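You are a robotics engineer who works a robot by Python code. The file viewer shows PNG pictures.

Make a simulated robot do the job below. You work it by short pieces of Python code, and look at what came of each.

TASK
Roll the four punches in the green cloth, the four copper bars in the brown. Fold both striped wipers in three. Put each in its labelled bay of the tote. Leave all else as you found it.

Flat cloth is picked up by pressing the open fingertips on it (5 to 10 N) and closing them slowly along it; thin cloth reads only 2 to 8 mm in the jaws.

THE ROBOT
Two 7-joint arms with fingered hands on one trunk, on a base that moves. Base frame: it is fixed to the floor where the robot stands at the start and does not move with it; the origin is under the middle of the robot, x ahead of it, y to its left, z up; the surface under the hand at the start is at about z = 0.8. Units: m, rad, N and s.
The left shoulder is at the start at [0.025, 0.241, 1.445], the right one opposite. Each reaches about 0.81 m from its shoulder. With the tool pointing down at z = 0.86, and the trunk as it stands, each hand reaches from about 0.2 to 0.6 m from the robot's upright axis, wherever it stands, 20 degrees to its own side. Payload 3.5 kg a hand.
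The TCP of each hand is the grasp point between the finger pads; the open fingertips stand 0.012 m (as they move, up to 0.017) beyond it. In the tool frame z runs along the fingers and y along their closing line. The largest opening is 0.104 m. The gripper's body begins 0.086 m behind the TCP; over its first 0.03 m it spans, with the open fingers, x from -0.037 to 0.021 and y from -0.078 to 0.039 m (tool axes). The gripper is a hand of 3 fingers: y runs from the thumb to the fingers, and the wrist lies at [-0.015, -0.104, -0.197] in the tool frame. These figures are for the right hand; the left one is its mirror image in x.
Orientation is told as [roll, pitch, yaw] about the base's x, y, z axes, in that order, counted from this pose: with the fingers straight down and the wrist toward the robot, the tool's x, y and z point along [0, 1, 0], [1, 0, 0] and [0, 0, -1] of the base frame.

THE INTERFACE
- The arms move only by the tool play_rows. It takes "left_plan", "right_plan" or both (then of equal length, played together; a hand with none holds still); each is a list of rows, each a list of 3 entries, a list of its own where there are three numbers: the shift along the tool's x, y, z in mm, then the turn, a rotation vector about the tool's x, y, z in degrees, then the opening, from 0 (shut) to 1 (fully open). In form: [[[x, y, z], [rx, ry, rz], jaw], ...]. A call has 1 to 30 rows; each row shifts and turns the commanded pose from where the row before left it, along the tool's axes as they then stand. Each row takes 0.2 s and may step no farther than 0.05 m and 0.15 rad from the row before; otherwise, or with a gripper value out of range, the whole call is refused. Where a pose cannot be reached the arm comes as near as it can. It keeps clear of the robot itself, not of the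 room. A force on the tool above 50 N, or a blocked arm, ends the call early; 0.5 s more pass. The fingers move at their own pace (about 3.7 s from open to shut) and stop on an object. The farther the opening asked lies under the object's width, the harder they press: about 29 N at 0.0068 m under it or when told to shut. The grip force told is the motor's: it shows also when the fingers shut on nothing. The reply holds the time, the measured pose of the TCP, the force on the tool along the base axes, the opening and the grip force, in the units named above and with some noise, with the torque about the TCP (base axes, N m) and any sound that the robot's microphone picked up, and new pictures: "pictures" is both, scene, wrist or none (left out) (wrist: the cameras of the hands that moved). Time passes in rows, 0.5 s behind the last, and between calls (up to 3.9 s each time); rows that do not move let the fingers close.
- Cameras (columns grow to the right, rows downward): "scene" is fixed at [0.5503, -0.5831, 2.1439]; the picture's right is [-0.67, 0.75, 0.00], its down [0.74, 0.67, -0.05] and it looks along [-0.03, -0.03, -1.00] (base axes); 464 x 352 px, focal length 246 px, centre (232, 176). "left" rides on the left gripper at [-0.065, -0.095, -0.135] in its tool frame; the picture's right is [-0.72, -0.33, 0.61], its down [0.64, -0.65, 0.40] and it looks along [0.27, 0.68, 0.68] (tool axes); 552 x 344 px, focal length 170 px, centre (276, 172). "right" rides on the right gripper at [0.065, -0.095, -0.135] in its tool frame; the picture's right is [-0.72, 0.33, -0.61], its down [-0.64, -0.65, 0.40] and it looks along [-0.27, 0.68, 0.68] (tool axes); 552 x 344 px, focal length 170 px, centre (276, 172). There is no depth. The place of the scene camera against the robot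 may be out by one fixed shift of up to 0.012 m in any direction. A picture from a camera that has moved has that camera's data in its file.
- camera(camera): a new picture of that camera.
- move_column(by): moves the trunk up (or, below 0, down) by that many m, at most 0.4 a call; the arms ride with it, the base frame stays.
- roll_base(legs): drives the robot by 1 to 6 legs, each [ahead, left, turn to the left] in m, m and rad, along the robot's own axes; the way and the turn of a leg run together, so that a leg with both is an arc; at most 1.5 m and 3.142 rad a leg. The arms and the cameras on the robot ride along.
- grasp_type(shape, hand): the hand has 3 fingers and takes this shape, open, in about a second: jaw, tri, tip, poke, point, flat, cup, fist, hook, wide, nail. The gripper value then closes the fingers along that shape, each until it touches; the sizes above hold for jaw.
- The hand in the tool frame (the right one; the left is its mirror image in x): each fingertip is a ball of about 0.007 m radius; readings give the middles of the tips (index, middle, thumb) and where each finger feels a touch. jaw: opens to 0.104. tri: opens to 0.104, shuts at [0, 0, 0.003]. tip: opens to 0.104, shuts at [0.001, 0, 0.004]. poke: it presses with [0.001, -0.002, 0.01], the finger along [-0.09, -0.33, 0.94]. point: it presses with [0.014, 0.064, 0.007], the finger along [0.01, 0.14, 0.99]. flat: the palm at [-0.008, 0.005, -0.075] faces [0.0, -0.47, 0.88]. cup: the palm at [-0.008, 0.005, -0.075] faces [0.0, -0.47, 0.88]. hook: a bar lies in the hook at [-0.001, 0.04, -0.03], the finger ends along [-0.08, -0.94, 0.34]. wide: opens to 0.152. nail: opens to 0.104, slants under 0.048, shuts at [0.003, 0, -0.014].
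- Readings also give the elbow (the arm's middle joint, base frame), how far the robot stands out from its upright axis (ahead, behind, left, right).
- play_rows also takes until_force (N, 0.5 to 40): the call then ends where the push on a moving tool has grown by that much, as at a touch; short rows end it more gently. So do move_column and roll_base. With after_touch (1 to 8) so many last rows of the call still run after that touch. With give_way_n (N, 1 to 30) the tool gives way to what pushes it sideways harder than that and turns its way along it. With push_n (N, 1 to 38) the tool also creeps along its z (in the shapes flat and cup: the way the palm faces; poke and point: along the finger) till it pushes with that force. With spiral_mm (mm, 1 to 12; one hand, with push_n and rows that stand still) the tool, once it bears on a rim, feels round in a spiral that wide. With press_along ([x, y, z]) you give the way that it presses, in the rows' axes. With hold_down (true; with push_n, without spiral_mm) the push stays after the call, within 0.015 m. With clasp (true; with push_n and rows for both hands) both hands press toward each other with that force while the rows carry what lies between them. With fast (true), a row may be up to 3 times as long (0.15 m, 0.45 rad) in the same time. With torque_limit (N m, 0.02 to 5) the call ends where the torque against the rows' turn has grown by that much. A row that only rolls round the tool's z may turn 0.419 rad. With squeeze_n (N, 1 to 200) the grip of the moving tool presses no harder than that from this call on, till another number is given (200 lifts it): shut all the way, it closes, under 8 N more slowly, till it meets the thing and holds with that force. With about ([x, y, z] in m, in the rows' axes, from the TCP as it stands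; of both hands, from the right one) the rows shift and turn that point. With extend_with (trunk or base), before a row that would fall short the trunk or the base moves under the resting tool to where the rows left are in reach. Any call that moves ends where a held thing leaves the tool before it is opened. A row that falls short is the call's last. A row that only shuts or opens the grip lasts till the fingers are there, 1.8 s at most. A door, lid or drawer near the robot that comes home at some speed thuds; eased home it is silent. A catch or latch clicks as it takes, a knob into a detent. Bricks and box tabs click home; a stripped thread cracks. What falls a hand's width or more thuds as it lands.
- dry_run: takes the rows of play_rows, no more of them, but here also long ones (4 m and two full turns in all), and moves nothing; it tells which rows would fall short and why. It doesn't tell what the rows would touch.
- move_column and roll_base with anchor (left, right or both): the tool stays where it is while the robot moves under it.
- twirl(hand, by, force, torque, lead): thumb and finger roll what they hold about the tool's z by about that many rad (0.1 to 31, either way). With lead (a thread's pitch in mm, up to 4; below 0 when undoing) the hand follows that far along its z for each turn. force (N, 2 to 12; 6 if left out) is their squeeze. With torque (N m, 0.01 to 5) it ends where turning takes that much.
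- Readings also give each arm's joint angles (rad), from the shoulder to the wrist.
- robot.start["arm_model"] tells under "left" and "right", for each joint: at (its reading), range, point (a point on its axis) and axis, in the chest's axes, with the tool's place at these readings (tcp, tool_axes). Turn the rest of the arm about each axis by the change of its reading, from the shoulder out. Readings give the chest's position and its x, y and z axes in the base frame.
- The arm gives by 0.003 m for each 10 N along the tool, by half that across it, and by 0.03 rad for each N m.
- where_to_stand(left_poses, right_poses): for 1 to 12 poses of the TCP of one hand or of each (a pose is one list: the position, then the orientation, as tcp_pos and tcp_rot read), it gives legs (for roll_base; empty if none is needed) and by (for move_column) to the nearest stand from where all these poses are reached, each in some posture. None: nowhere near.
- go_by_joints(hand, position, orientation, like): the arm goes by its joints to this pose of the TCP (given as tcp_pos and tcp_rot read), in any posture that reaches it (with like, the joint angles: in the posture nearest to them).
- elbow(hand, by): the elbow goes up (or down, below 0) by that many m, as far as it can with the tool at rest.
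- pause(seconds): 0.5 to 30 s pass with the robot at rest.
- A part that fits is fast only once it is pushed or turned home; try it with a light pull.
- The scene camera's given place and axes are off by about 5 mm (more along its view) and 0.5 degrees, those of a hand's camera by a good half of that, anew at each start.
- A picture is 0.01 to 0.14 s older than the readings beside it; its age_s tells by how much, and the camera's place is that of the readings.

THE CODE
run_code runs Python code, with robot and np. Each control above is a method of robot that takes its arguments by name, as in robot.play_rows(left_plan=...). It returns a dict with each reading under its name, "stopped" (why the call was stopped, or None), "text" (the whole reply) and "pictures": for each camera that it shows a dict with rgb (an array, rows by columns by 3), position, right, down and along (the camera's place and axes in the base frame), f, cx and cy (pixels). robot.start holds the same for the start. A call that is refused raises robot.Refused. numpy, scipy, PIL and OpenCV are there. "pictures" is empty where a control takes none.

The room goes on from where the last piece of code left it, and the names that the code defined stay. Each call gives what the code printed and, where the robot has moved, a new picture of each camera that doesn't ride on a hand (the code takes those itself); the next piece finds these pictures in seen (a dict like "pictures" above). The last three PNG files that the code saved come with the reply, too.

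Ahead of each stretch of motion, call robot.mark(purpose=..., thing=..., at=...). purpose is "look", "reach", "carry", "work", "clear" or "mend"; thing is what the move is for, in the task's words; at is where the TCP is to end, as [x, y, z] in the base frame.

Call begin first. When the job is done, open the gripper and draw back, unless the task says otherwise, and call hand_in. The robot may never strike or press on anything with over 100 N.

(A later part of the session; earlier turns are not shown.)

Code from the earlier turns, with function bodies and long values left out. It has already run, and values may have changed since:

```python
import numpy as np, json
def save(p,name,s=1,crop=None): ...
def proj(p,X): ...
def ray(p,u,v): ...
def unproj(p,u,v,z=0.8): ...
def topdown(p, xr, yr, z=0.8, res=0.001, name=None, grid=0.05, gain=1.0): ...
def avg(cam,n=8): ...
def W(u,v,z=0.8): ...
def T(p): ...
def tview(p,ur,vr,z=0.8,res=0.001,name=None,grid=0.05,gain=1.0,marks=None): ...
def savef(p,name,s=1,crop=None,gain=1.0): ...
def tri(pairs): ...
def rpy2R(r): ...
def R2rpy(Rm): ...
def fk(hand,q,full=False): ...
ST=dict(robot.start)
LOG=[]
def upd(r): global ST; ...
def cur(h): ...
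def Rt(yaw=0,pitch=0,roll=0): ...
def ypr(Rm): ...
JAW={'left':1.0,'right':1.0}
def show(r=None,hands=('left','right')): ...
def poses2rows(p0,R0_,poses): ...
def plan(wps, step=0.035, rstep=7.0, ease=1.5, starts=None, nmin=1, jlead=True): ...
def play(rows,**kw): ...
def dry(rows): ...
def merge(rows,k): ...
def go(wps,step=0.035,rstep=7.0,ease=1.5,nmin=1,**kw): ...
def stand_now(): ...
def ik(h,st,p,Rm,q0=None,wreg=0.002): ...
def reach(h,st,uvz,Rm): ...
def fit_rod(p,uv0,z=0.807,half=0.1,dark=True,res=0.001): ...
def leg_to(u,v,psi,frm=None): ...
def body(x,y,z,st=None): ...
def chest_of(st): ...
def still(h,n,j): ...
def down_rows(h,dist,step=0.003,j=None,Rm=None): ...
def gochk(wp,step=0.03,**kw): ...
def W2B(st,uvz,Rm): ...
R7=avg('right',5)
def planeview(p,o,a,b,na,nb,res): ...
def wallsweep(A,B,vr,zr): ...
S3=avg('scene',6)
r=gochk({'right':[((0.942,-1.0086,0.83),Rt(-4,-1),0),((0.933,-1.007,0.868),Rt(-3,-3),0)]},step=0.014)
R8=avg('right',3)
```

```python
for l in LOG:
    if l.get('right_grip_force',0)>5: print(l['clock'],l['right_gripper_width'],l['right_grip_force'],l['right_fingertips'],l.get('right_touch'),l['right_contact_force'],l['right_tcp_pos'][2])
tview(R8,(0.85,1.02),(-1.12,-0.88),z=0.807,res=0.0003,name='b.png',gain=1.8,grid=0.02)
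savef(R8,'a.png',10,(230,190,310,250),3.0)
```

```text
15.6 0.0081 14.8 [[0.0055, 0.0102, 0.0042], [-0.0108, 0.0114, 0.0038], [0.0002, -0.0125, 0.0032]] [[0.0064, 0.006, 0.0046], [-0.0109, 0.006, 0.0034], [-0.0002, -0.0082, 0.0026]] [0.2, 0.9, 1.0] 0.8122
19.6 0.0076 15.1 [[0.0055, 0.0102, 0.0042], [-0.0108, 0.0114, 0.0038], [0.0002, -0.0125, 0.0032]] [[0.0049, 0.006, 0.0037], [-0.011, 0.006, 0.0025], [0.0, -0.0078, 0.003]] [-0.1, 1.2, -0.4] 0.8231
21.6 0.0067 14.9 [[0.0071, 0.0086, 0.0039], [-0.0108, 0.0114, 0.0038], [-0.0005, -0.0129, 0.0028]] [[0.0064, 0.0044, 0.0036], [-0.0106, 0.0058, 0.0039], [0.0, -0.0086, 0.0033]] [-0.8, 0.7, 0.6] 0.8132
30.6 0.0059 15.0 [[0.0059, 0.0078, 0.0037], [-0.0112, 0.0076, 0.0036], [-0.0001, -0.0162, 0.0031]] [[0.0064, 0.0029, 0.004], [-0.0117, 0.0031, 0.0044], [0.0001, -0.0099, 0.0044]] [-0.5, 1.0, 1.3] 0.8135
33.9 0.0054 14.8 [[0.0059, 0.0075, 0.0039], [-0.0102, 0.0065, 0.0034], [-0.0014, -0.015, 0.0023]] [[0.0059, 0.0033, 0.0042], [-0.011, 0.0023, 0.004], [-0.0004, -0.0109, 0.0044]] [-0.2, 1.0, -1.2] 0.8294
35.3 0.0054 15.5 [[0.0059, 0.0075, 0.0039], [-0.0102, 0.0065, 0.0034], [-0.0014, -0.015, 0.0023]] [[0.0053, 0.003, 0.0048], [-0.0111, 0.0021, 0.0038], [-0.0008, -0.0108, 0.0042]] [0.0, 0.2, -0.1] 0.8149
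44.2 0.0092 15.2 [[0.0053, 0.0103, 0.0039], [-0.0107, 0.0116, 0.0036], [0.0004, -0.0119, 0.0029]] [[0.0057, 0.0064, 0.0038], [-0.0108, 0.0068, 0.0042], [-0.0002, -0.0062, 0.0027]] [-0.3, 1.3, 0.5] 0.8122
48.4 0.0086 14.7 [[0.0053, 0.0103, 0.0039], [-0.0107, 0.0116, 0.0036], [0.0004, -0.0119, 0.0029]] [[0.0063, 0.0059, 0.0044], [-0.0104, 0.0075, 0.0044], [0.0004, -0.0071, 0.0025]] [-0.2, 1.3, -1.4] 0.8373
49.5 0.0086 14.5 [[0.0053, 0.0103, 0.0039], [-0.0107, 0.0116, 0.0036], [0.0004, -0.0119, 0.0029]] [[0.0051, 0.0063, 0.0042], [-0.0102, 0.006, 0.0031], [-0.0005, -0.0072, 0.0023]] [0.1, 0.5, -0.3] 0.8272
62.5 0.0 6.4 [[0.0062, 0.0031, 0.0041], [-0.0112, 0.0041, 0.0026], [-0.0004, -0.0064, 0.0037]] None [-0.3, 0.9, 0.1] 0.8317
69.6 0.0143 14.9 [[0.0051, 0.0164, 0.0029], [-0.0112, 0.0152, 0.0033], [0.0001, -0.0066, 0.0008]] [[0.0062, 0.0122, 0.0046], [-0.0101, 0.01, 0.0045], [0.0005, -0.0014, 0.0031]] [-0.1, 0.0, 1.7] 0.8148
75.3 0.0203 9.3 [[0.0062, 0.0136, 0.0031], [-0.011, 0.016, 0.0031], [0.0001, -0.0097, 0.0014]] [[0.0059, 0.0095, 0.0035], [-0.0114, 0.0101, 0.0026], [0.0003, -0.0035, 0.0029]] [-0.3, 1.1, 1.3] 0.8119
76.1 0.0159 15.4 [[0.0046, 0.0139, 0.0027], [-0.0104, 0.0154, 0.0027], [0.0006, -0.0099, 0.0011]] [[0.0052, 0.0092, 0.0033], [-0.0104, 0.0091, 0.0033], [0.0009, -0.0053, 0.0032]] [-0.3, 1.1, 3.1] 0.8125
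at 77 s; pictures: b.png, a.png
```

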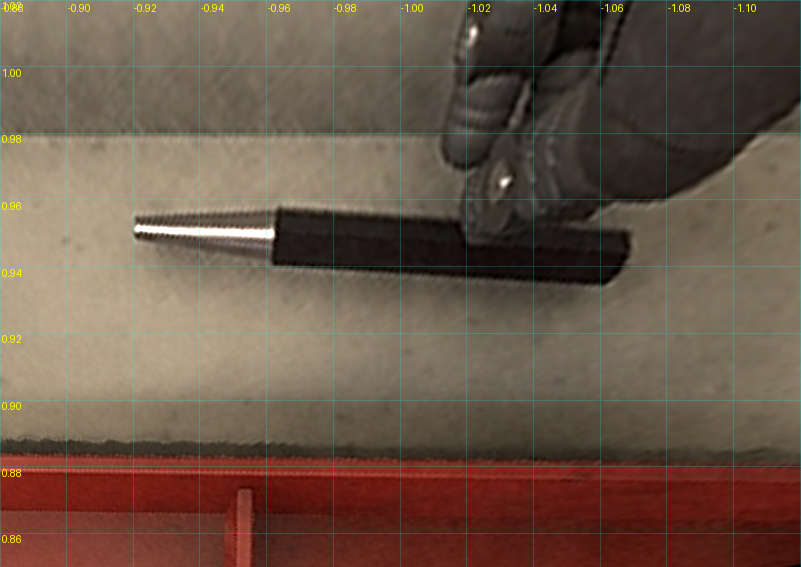

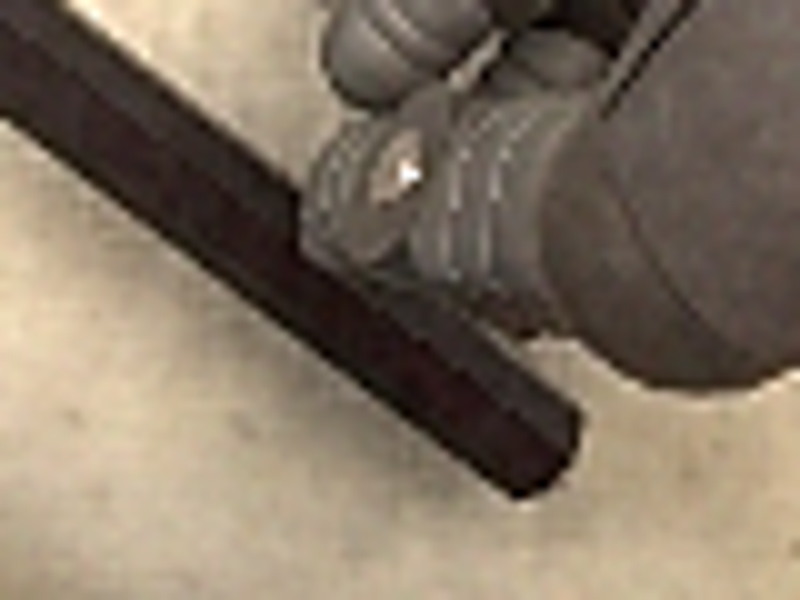

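```python
robot.mark(purpose='mend',thing='fourth punch',at=list(W(0.944,-1.008,0.80)))
r=gochk({'right':[((0.918,-1.008,0.885),Rt(-3.5,-3),0.3)]},step=0.02); show(r,['right'])
r=upd(robot.grasp_type(shape='nail',hand='right')); JAW['right']=1.0; show(r,['right']); print(ST['right_fingertips'])
R9=avg('right',3); savef(R9,'a.png',2,None,1.5)
savef(R7,'b.png',10,(0,40,100,120),2.0)
```

```text
stopped: None clock 78.7
right uvz [ 0.9176 -1.0083  0.8847] ypr [-3.5 -2.9  0.1] F [-0.8  1.  -0.8] w 0.0257 g 0.1 elbow [ 0.54 -1.05  1.  ]
stopped: None clock 79.6
right uvz [ 0.9179 -1.0081  0.8848] ypr [-3.5 -2.9  0.1] F [-0.5  0.9 -1. ] w 0.0975 g 0.1 elbow [ 0.54 -1.05  1.  ]
[[0.001, 0.0587, 0.0021], [-0.0096, -0.0038, -0.0444], [-0.0005, -0.0581, 0.0021]]
at 80 s; pictures: scene, a.png, b.png
```

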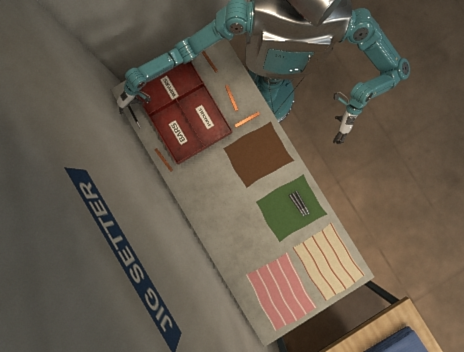

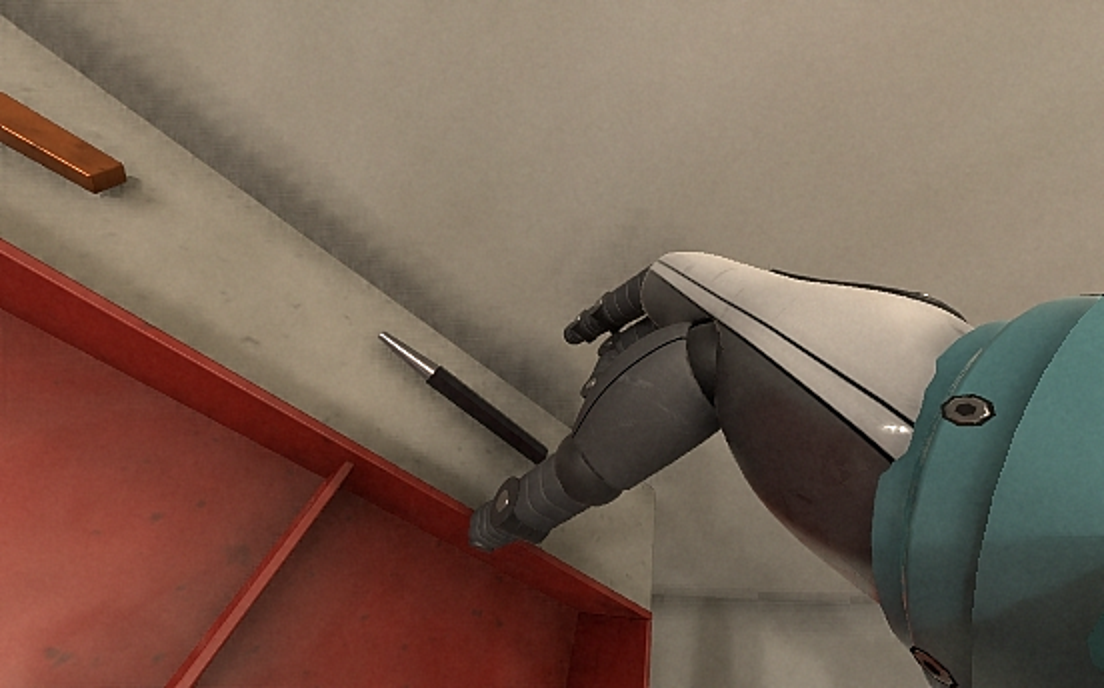

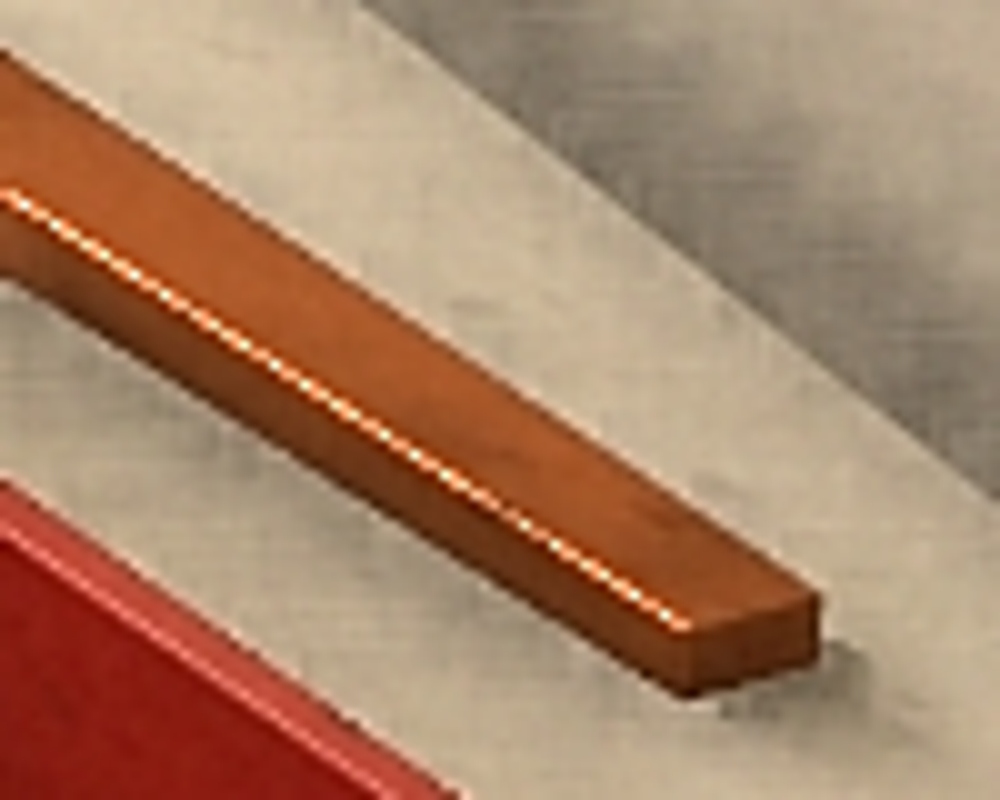

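```python
b0=unproj(R7,69.0,40+69.8,0.8); b1_=unproj(R7,82.2,40+66.0,0.8); print('bar end',T(b0),T(b1_),np.linalg.norm(b0-b1_))
for h in (0.008,0.01,0.012): print(h,(proj(R7,b0+[0,0,h])[0]-[0,40])*10)
JAW['right']=0.24
r=gochk({'right':[((0.925,-1.008,0.878),Rt(-3.5,-3),0.24)]},nmin=7)
r=gochk({'right':[((0.939,-1.008,0.835),Rt(-3.5,-3),0.24)]},step=0.009); show(r,['right']); print(ST['right_fingertips'],r.get('right_touch'))
R9=avg('right',3); savef(R9,'a.png',2,None,1.5)
tview(R9,(0.85,1.02),(-1.12,-0.88),z=0.8065,res=0.0003,name='b.png',gain=1.8,grid=0.02)
```

```text
bar end [ 0.93168994 -0.7809198   0.8       ] [ 0.9468686 -0.7796118  0.8      ] 0.015234919967527615
0.008 [691.96105014 648.91927219]
0.01 [692.47898611 636.3160947 ]
0.012 [693.00243526 623.57876277]
stopped: None clock 84.7
right uvz [ 0.9389 -1.0078  0.8354] ypr [-3.5 -3.2 -0.2] F [-0.7  1.2 -0.1] w 0.0257 g 0.1 elbow [ 0.55 -1.04  1.  ]
[[0.0021, 0.0197, -0.0139], [-0.0091, -0.0035, -0.0469], [0.0017, -0.0199, -0.015]] None
at 85 s; pictures: scene, a.png, b.png
```

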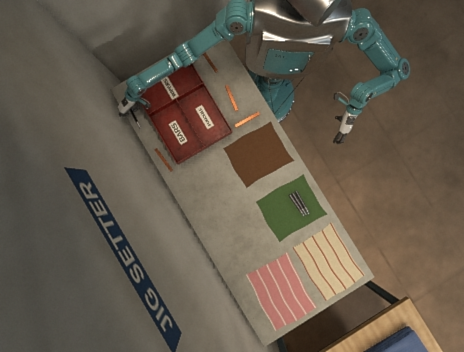

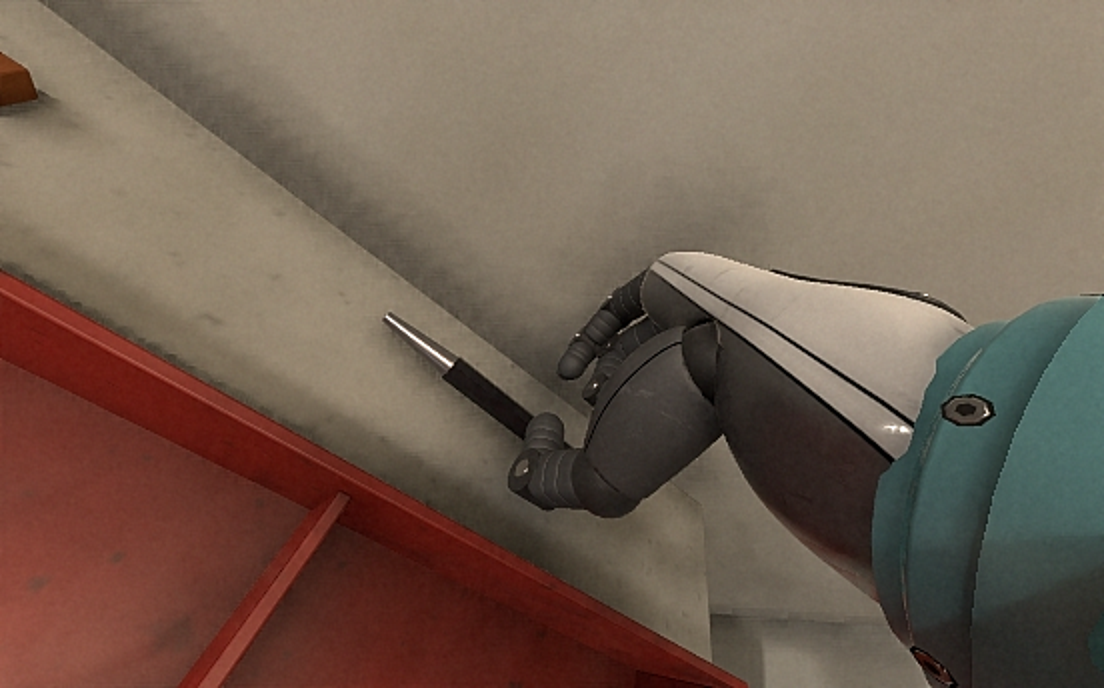

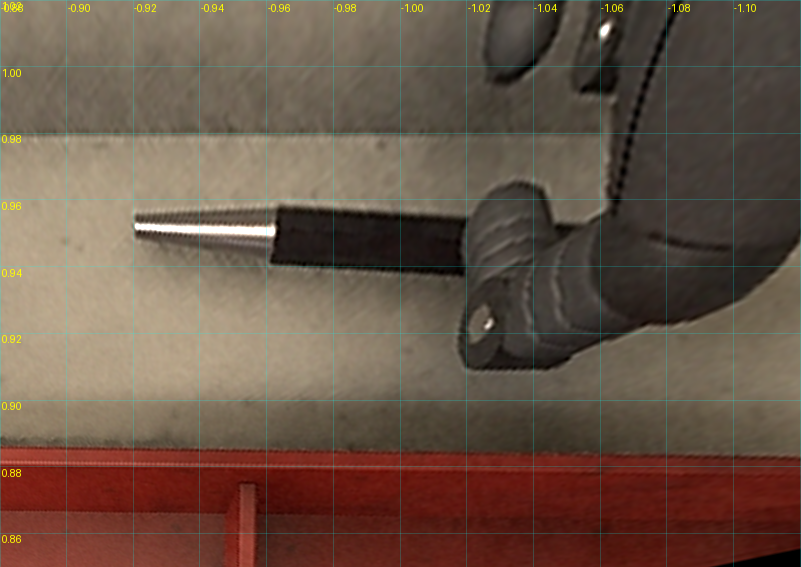

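```python
r=gochk({'right':[((0.9445,-1.006,0.812),Rt(-3.5,0),0.24)]},step=0.006,until_force=3.5); show(r,['right']); print(r.get('right_touch'))
if not r['stopped']:
    r=play({'right':down_rows('right',0.024,0.003)},until_force=3); show(r,['right']); print(ST['right_fingertips'],r.get('right_touch'))
R9=avg('right',3); savef(R9,'a.png',2,None,1.5)
```

```text
stopped: None clock 86.3
right uvz [ 0.9444 -1.006   0.812 ] ypr [-3.5  0.1 -0.2] F [-0.8  0.5  0.2] w 0.0254 g 0.0 elbow [ 0.56 -1.02  1.01]
None
stopped: stopped in row 8 (right hand): the force on the tool changed by as much as was asked; the commanded pose now lies on the row's line, as far along as the tool got clock 88.5
right uvz [ 0.9448 -1.0063  0.7932] ypr [-3.5  0.  -0.2] F [-0.7  1.   1.6] w 0.0248 g 0.1 elbow [ 0.56 -1.02  1.01]
[[0.0022, 0.0188, -0.0142], [-0.0091, -0.0035, -0.0469], [0.0017, -0.0199, -0.015]] [[0.0061, 0.0151, -0.0069], None, None]
at 88 s; pictures: scene, a.png
```

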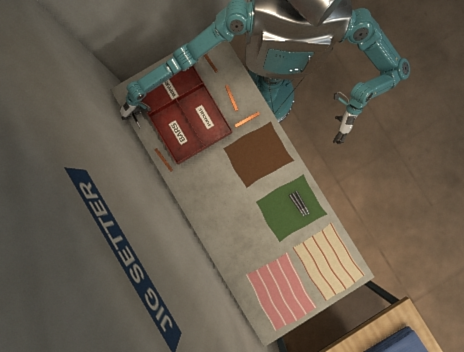

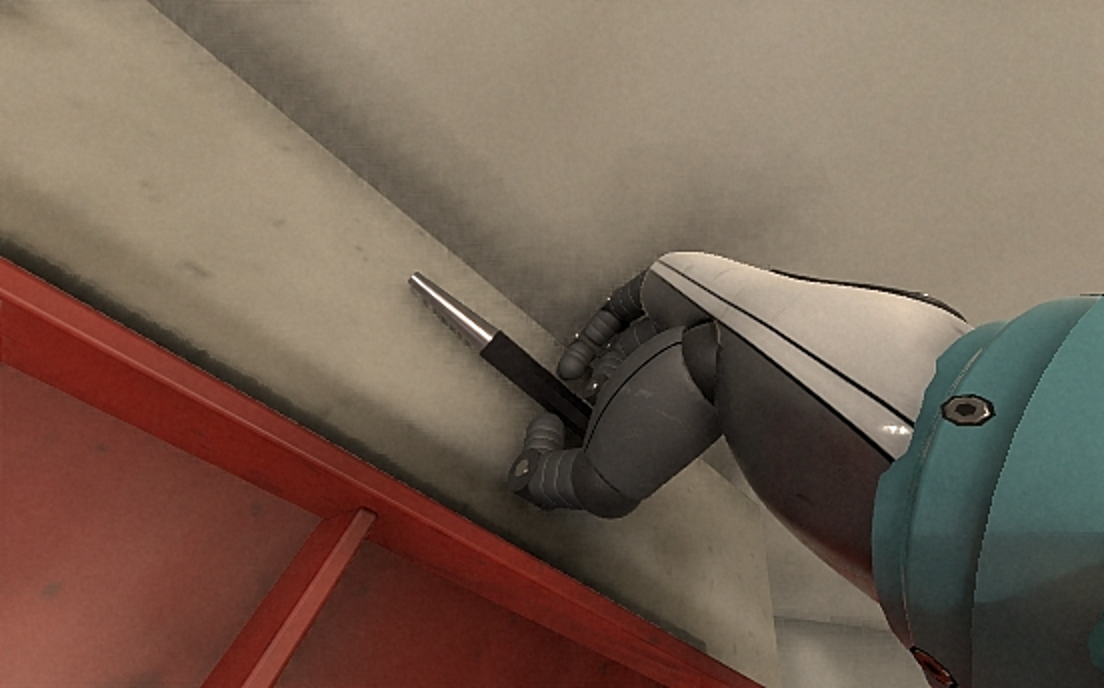

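```python
r=play({'right':still('right',1,0.0)},squeeze_n=10,push_n=3); show(r,['right']); print(ST['right_fingertips'],r.get('right_touch'))
robot.mark(purpose='carry',thing='fourth punch to the green cloth',at=list(W(0.43,-0.142,0.81)))
p=T(cur('right')[0])
r=gochk({'right':[((p[0]-0.002,p[1],0.835),Rt(-3.5,0),0)]},step=0.008); show(r,['right']); print(ST['right_fingertips'],r.get('right_touch'))
R9=avg('right',3); savef(R9,'a.png',2,None,1.5)
```

```text
stopped: None clock 90.5
right uvz [ 0.9444 -1.0058  0.7928] ypr [-3.5 -0.1 -0.2] F [-2.2  1.2  4.4] w 0.0089 g 9.7 elbow [ 0.56 -1.02  1.01]
[[0.0032, 0.0101, -0.0143], [-0.0088, -0.0037, -0.0569], [0.0021, -0.013, -0.0149]] [[0.0036, 0.0062, -0.0128], None, [0.002, -0.0082, -0.015]]
stopped: None clock 92.2
right uvz [ 0.9432 -1.0056  0.8328] ypr [-3.5  0.5  0. ] F [-1.1  1.5 -1.2] w 0.0084 g 10.2 elbow [ 0.56 -1.03  1.02]
[[0.0032, 0.0101, -0.0143], [-0.0093, -0.0025, -0.0595], [0.0021, -0.013, -0.0149]] [[0.0031, 0.0055, -0.0141], None, [0.0021, -0.008, -0.0149]]
at 92 s; pictures: scene, a.png
```

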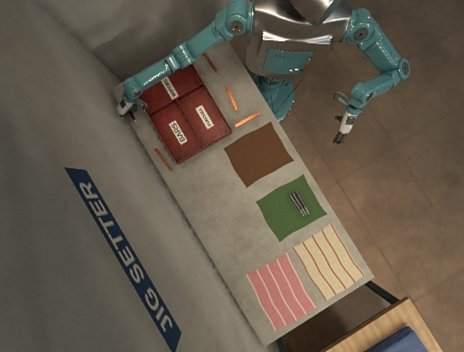

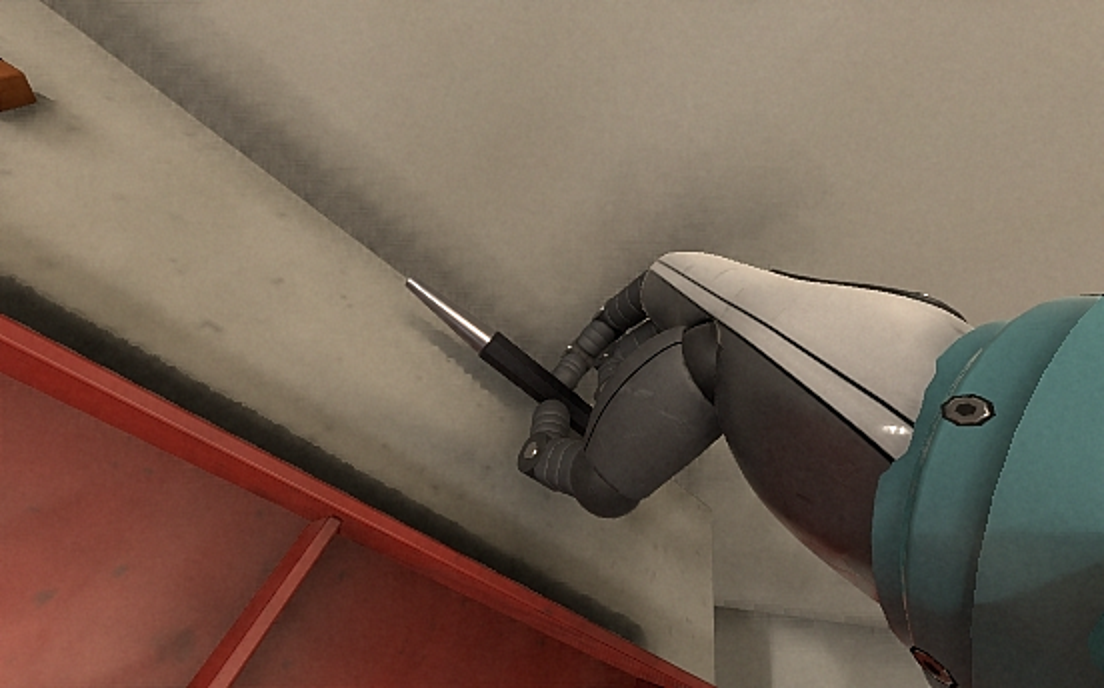

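```python
b=body(0.47,-0.06,0.885); print(np.round(b,3))
r=gochk({'right':[((0.925,-1.0,0.88),Rt(-2,0),0),((0.80,-0.88,0.895),Rt(15,0),0),((0.62,-0.66,0.89),Rt(38,0),0),((b[0]+0.01,b[1],0.87),Rt(55,0),0)]},step=0.03,rstep=5); show(r); print(r.get('right_touch'))
assert not r['stopped']
r=upd(robot.roll_base(legs=[leg_to(-0.02,-0.128,0)])); show(r); print(stand_now(),r.get('right_touch'))
R9=avg('right',3); savef(R9,'a.png',2,None,1.5)
tview(R9,(0.30,0.66),(-0.30,0.04),z=0.809,res=0.0004,name='b.png',gain=1.5,grid=0.02)
```

```text
[ 0.433 -0.491  0.885]
stopped: None clock 98.1
left uvz [ 0.1136 -0.3691  0.96  ] ypr [55.1  0.   0. ] F [-0.2 -0.1 -0.5] w 0.1037 g 0.1 elbow [-0.21 -0.46  1.05]
right uvz [ 0.4422 -0.4914  0.8685] ypr [54.9 -0.1  0. ] F [-0.1  0.3 -1.1] w 0.0084 g 10.1 elbow [ 0.47 -0.83  0.96]
[[0.0029, 0.0062, -0.0141], None, [0.0022, -0.0086, -0.015]]
stopped: None clock 102.4
left uvz [0.4155 0.1356 0.9601] ypr [-0.3  0.   0. ] F [-0.9  0.  -0.2] w 0.1037 g 0.1 elbow [0.16 0.36 1.05]
right uvz [ 0.5007 -0.2042  0.8693] ypr [-0.5 -0.1  0.1] F [-0.1  0.9 -1.1] w 0.0086 g 9.2 elbow [ 0.23 -0.42  0.96]
(np.float64(-0.013997438865518654), np.float64(-0.1323673740209651), np.float64(-0.6616916490555181), 1.1959) [[0.005, 0.0065, -0.0137], None, [0.0026, -0.0076, -0.0149]]
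at 102 s; pictures: scene, a.png, b.png
```

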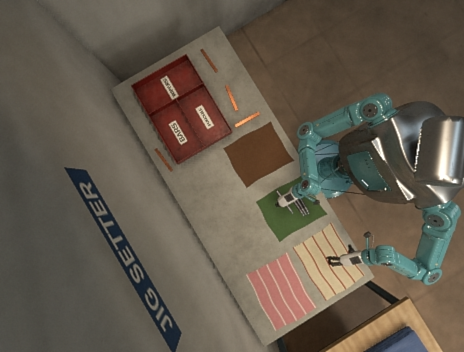

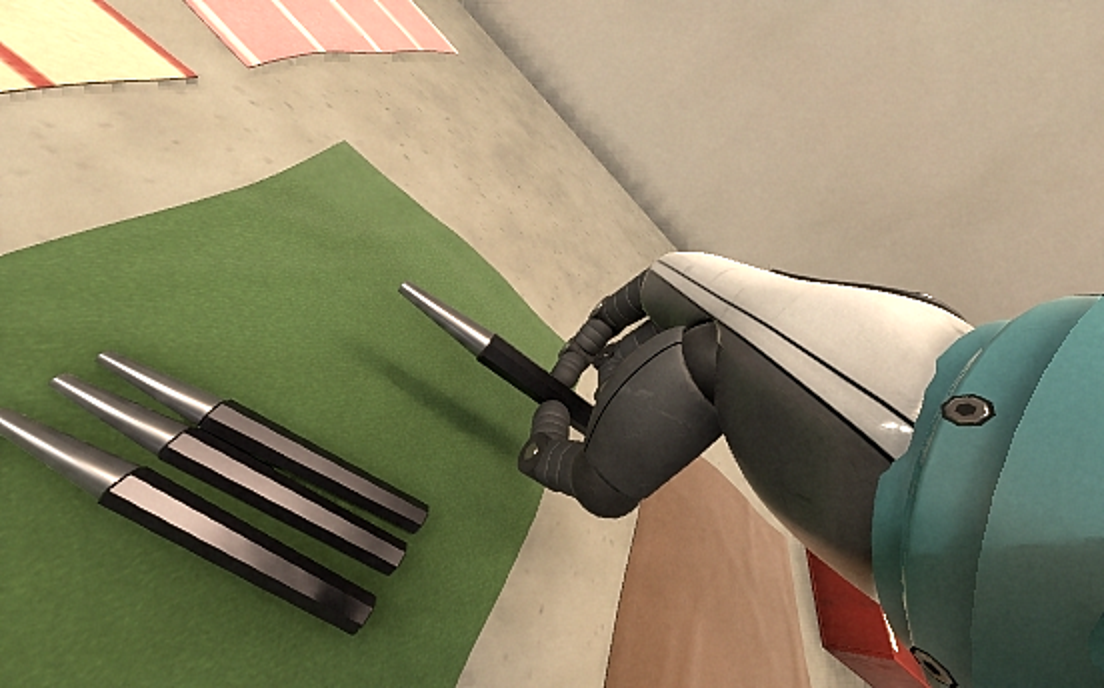

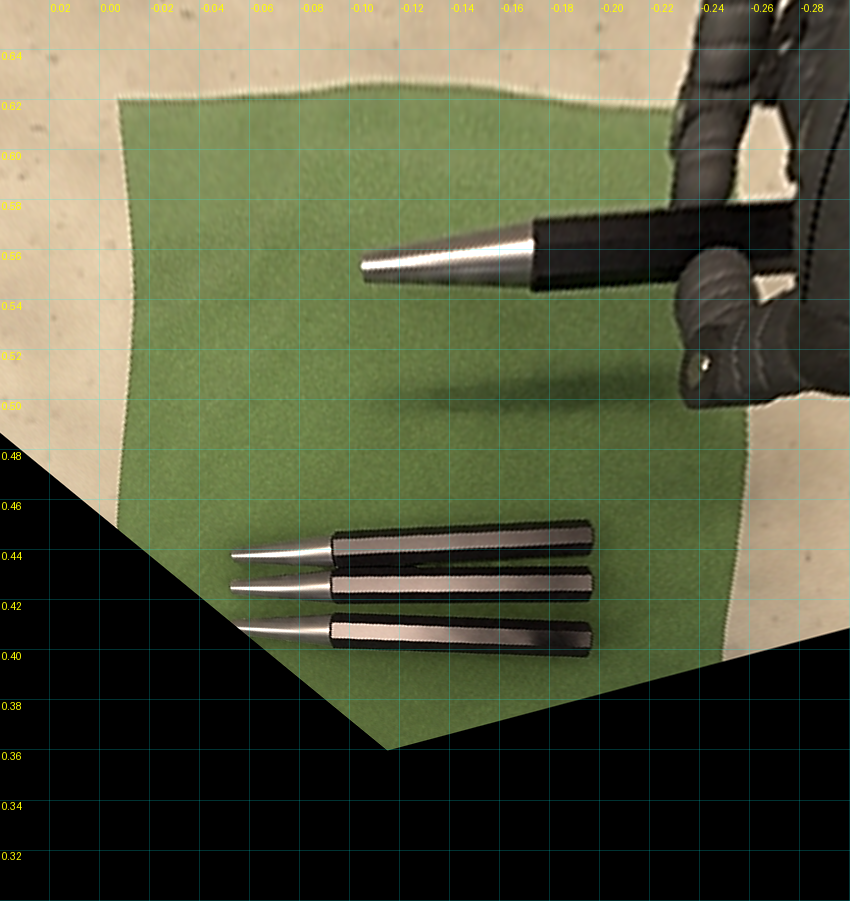

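```python
r=gochk({'right':[((0.43,-0.147,0.84),Rt(-4.5,0),0),((0.4165,-0.138,0.816),Rt(-5,0),0)]},step=0.02); show(r,['right'])
r=play({'right':down_rows('right',0.009,0.002)},until_force=3); show(r,['right']); print(r.get('right_touch'))
robot.mark(purpose='clear',thing='fourth punch',at=list(W(0.40,-0.20,0.87)))
r=play({'right':still('right',2,0.19)}); show(r,['right'])
R9=avg('right',3); savef(R9,'a.png',2,None,1.5)
```

```text
stopped: None clock 104.3
right uvz [ 0.4167 -0.138   0.816 ] ypr [-4.8  0.1 -0.1] F [ 0.6  0.5 -0.8] w 0.0076 g 9.7 elbow [ 0.2  -0.38  0.93]
stopped: None clock 105.6
right uvz [ 0.4169 -0.138   0.8079] ypr [-4.9  0.1 -0.1] F [1.3 0.6 1. ] w 0.0076 g 9.2 elbow [ 0.2  -0.39  0.93]
[[0.0044, 0.0069, -0.0118], None, [0.0023, -0.0079, -0.0141]]
stopped: None clock 107.4
right uvz [ 0.4169 -0.138   0.8078] ypr [-4.9  0.  -0.1] F [1.7 0.4 3.4] w 0.0235 g 0.0 elbow [ 0.2  -0.39  0.93]
at 107 s; pictures: scene, a.png
```

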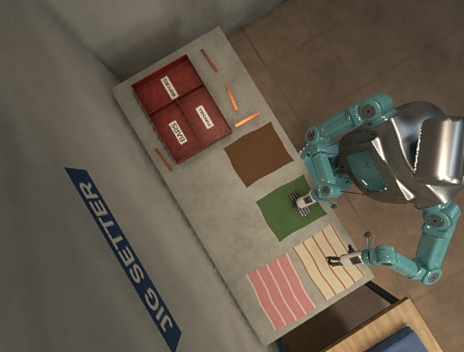

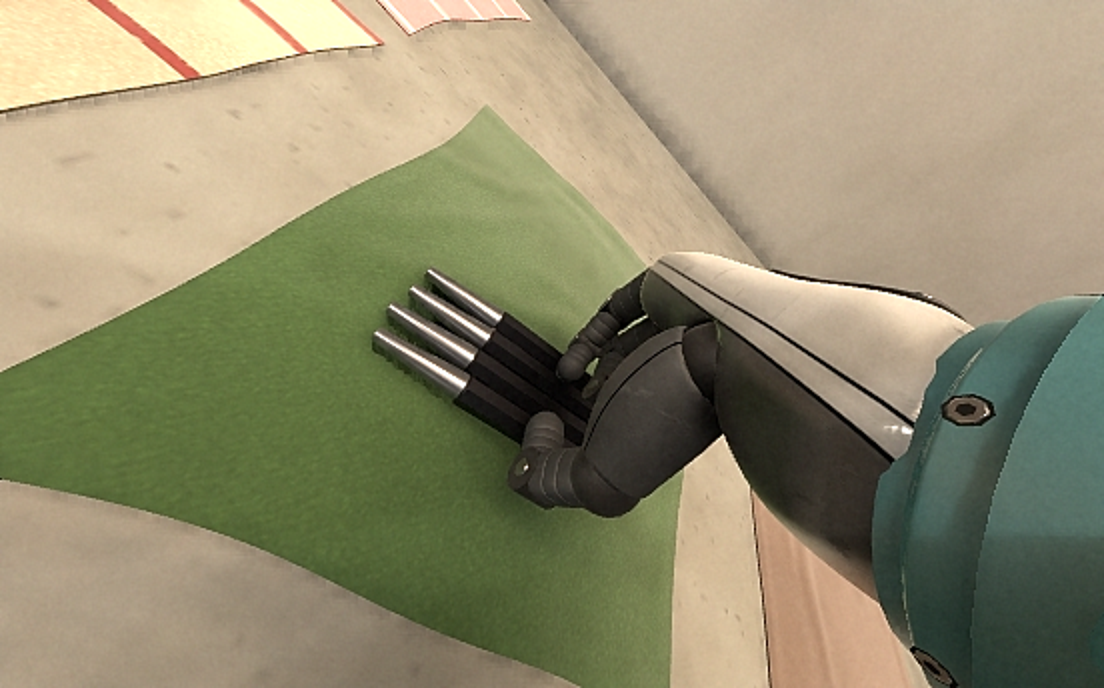

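```python
r=gochk({'right':[((0.415,-0.14,0.83),Rt(-4,0),0.22),((0.385,-0.195,0.86),Rt(4,0),0.3)],'left':[((0.405,0.11,0.94),Rt(-2),0.85),((0.375,0.0,0.885),Rt(-7),0.4)]},step=0.022); show(r)
r=upd(robot.grasp_type(shape='jaw',hand='right')); JAW['right']=1.0; show(r)
R9=avg('right',3); L9=avg('left',5); savef(R9,'a.png',2,None,1.5)
tview(R9,(0.28,0.66),(-0.30,0.04),z=0.803,res=0.0004,name='b.png',gain=1.5,grid=0.02)
tview(L9,(0.28,0.66),(-0.30,0.04),z=0.803,res=0.0004,name='c.png',gain=1.5,grid=0.02)
```

```text
stopped: None clock 109.8
left uvz [3.748e-01 1.000e-04 8.852e-01] ypr [-6.8  0.1 -0.2] F [-0.6 -0.3 -0.8] w 0.0424 g 0.0 elbow [0.18 0.26 0.96]
right uvz [ 0.3848 -0.1945  0.8593] ypr [ 4.1 -0.3  0. ] F [ 0.3  1.5 -0.9] w 0.0308 g 0.0 elbow [ 0.19 -0.45  0.93]
stopped: None clock 110.7
left uvz [3.748e-01 3.000e-04 8.850e-01] ypr [-6.8  0.1 -0.2] F [-0.5 -0.3 -0.8] w 0.0397 g 0.0 elbow [0.18 0.26 0.96]
right uvz [ 0.3849 -0.1946  0.8594] ypr [ 4.1 -0.2 -0.1] F [ 0.6  1.9 -1. ] w 0.0996 g 0.0 elbow [ 0.19 -0.45  0.93]
at 111 s; pictures: scene, a.png, b.png, c.png
```

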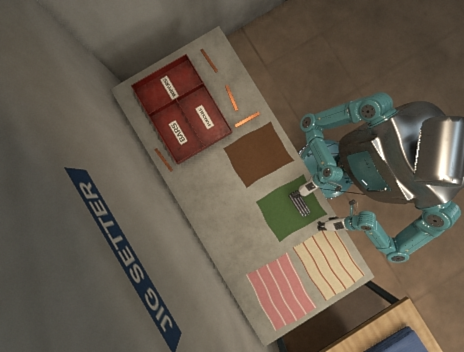

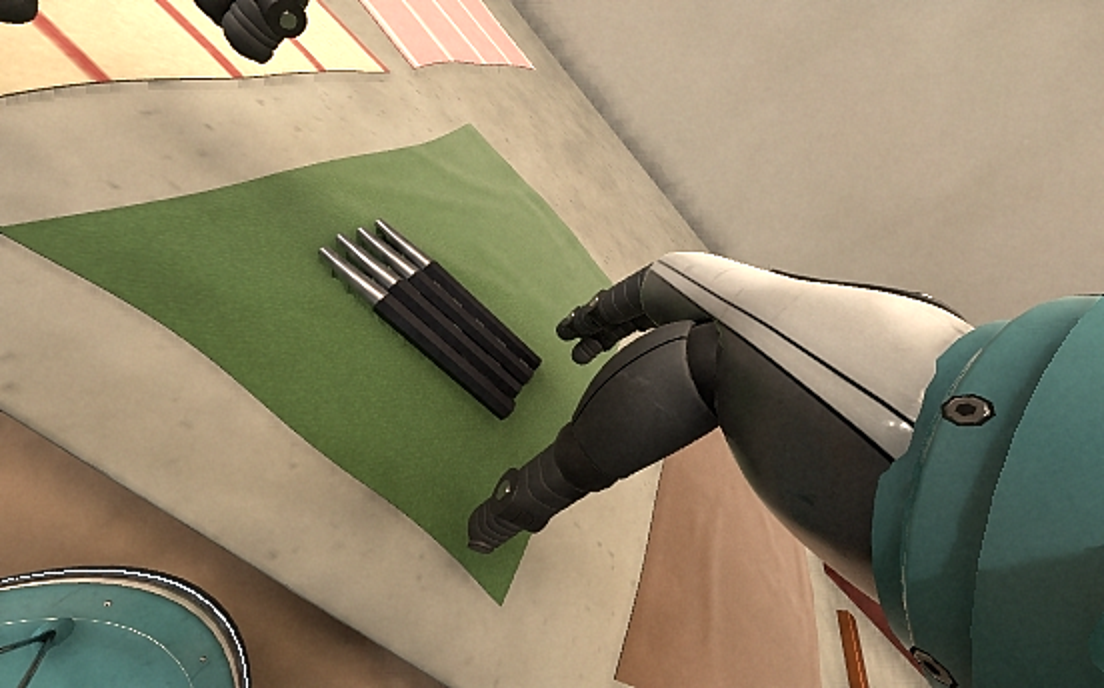

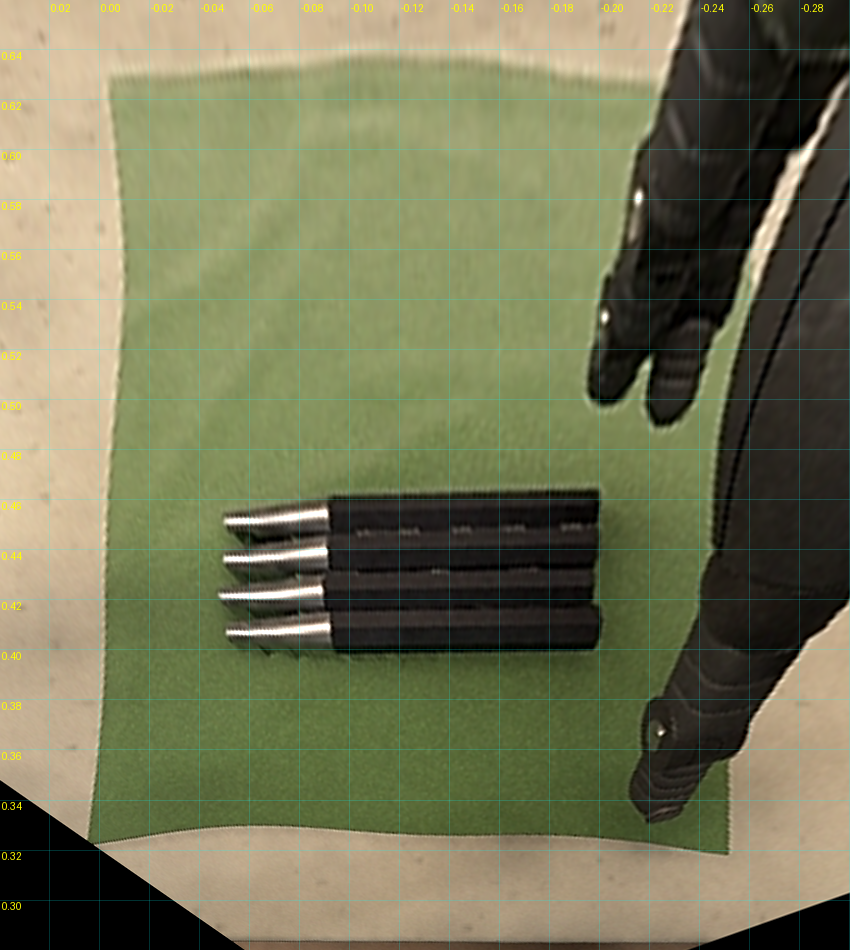

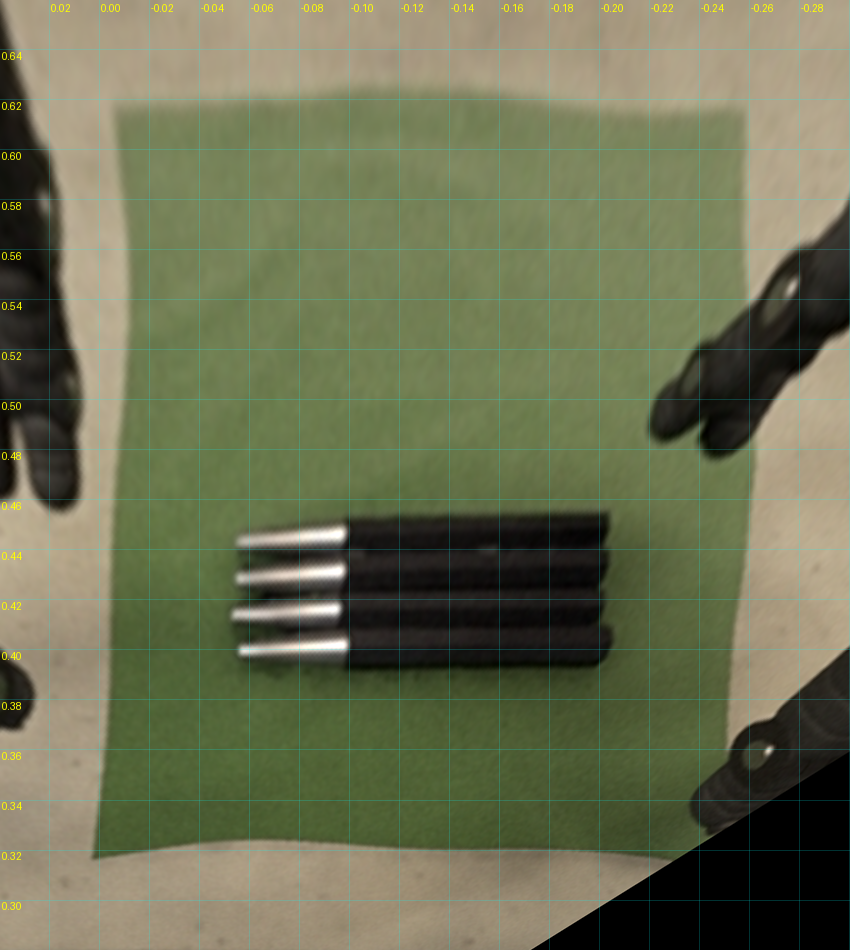

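```python
robot.mark(purpose='reach',thing='near edge of the green cloth',at=list(W(0.358,-0.21,0.813)))
JAW['right']=0.385; JAW['left']=0.385
wp={'right':[((0.368,-0.207,0.84),Rt(7),0.385),((0.358,-0.211,0.819),Rt(8),0.385)],'left':[((0.366,-0.032,0.848),Rt(-8),0.385),((0.362,-0.040,0.819),Rt(-8),0.385)]}
r=gochk(wp,step=0.008,nmin=11); show(r); print(ST['right_fingertips'],ST['left_fingertips'])
R9=avg('right',3); L9=avg('left',4); savef(R9,'a.png',2,None,1.5); savef(L9,'b.png',2,None,1.5)
```

```text
stopped: None clock 113.4
left uvz [ 0.3616 -0.0402  0.819 ] ypr [-8.3  0.   0.3] F [-0.2  0.   0.5] w 0.0392 g 0.0 elbow [0.16 0.24 0.94]
right uvz [ 0.358  -0.2107  0.819 ] ypr [7.7 0.1 0.1] F [0.2 1.3 0.4] w 0.0402 g 0.1 elbow [ 0.15 -0.48  0.93]
[[0.0062, 0.0271, 0.0044], [-0.0107, 0.0272, 0.0036], [0.0005, -0.0278, 0.003]] [[-0.0065, 0.0268, 0.0033], [0.0113, 0.027, 0.0043], [-0.0001, -0.0277, 0.0037]]
at 113 s; pictures: scene, a.png, b.png
```

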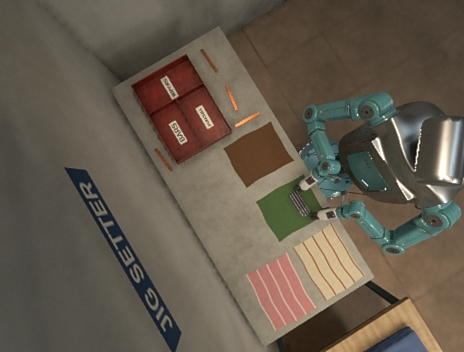

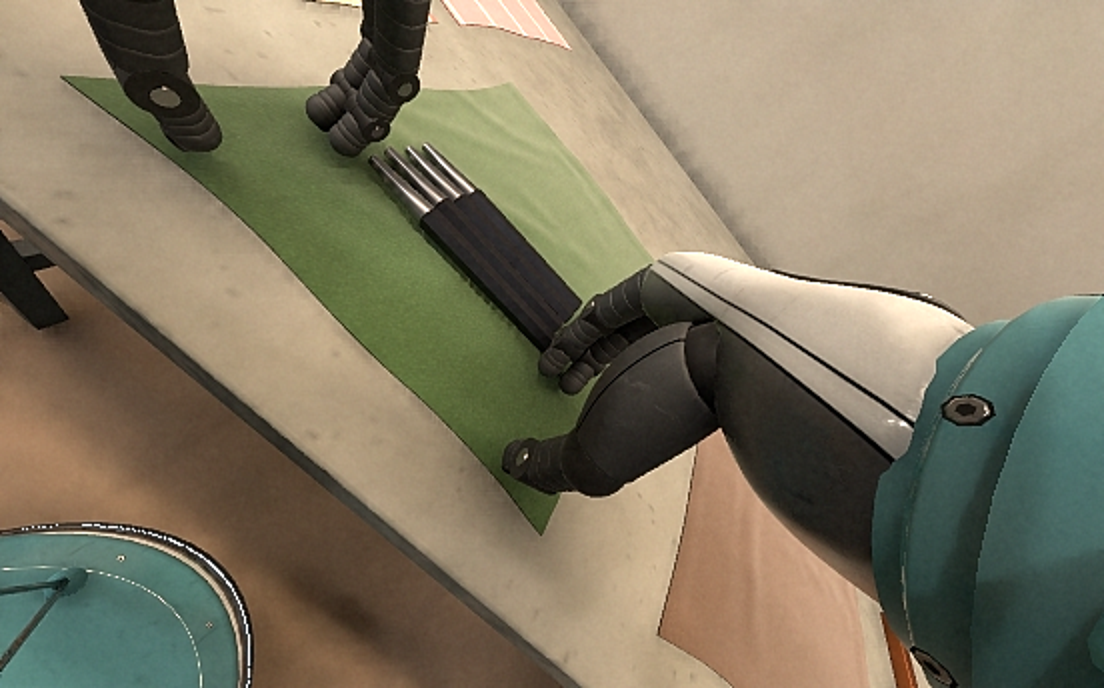

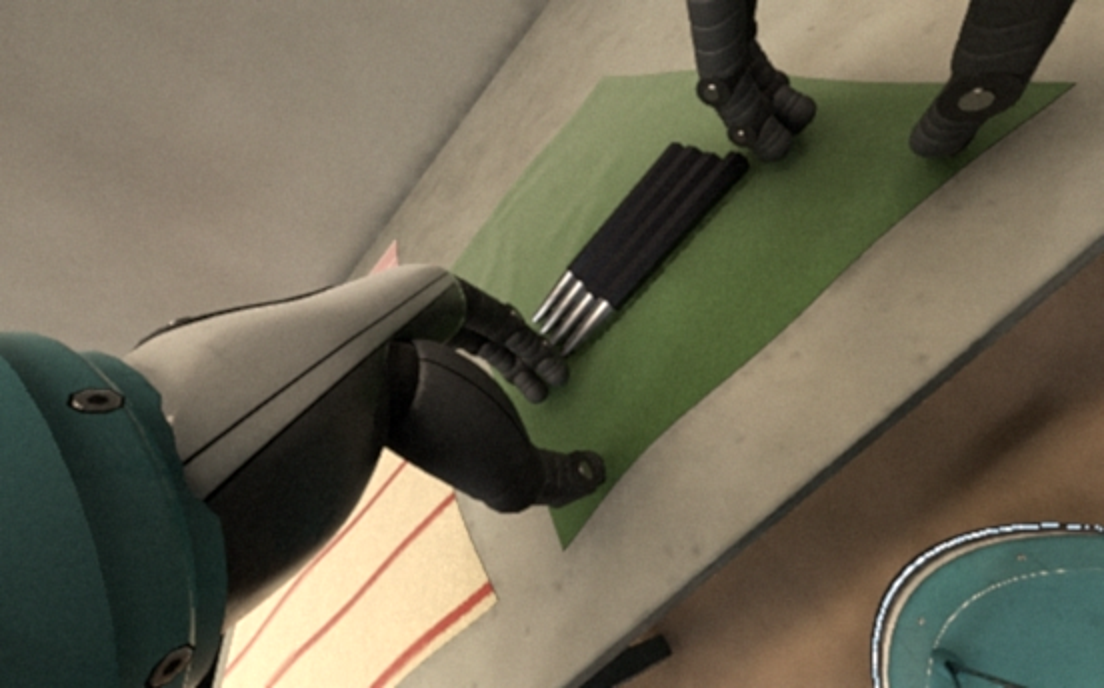

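```python
def shift_rows(h,d,js):
    Rm=cur(h)[1]; s=Rm.T@(W(d[0],d[1],d[2]))*1000/len(js)
    return [[[float(x) for x in s],[0,0,0],float(j)] for j in js]
robot.mark(purpose='work',thing='pinch the near edge of the green cloth',at=list(W(0.376,-0.21,0.812)))
r=play({h:shift_rows(h,(0,0,-0.005),[0.385]*2)+still(h,3,0.385) for h in ('left','right')},push_n=7,squeeze_n=200); show(r); print(r.get('left_touch'),r.get('right_touch'))
js=list(np.linspace(0.385,0,10)[1:])
r=play({h:shift_rows(h,(0.018,0,0),js)+still(h,2,0) for h in ('left','right')},push_n=7); show(r); print(ST['right_fingertips'],ST['left_fingertips'],r.get('left_touch'),r.get('right_touch'))
R9=avg('right',3); L9=avg('left',4); savef(R9,'a.png',2,None,1.5); savef(L9,'b.png',2,None,1.5)
```

```text
stopped: None clock 115.0
left uvz [ 0.3626 -0.0405  0.8125] ypr [-8.3 -0.2  0.2] F [-2.1  0.7  6.8] w 0.0402 g 0.1 elbow [0.16 0.24 0.94]
right uvz [ 0.3576 -0.2105  0.8122] ypr [7.7 0.1 0.2] F [ 0.4 -0.4  6.2] w 0.0408 g 0.0 elbow [ 0.15 -0.48  0.93]
None None
stopped: stopped in row 11 (right hand): the held thing left the tool; the commanded pose is now the measured one clock 117.8
left uvz [ 0.3821 -0.0408  0.812 ] ypr [-8.3 -0.6  0.1] F [-0.5 -0.1  0.6] w 0.0038 g 29.3 elbow [0.17 0.24 0.94]
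right uvz [ 0.376  -0.2107  0.8116] ypr [ 7.8 -0.1  0.1] F [0.2 1.1 6.5] w 0.0 g 0.1 elbow [ 0.16 -0.48  0.93]
[[0.0057, 0.0016, 0.0042], [-0.0107, 0.0072, 0.0045], [-0.003, 0.0025, -0.0003]] [[-0.0059, 0.0078, 0.003], [0.0121, 0.0039, 0.0012], [-0.0014, -0.0036, 0.001]] None None
at 118 s; pictures: scene, a.png, b.png
```

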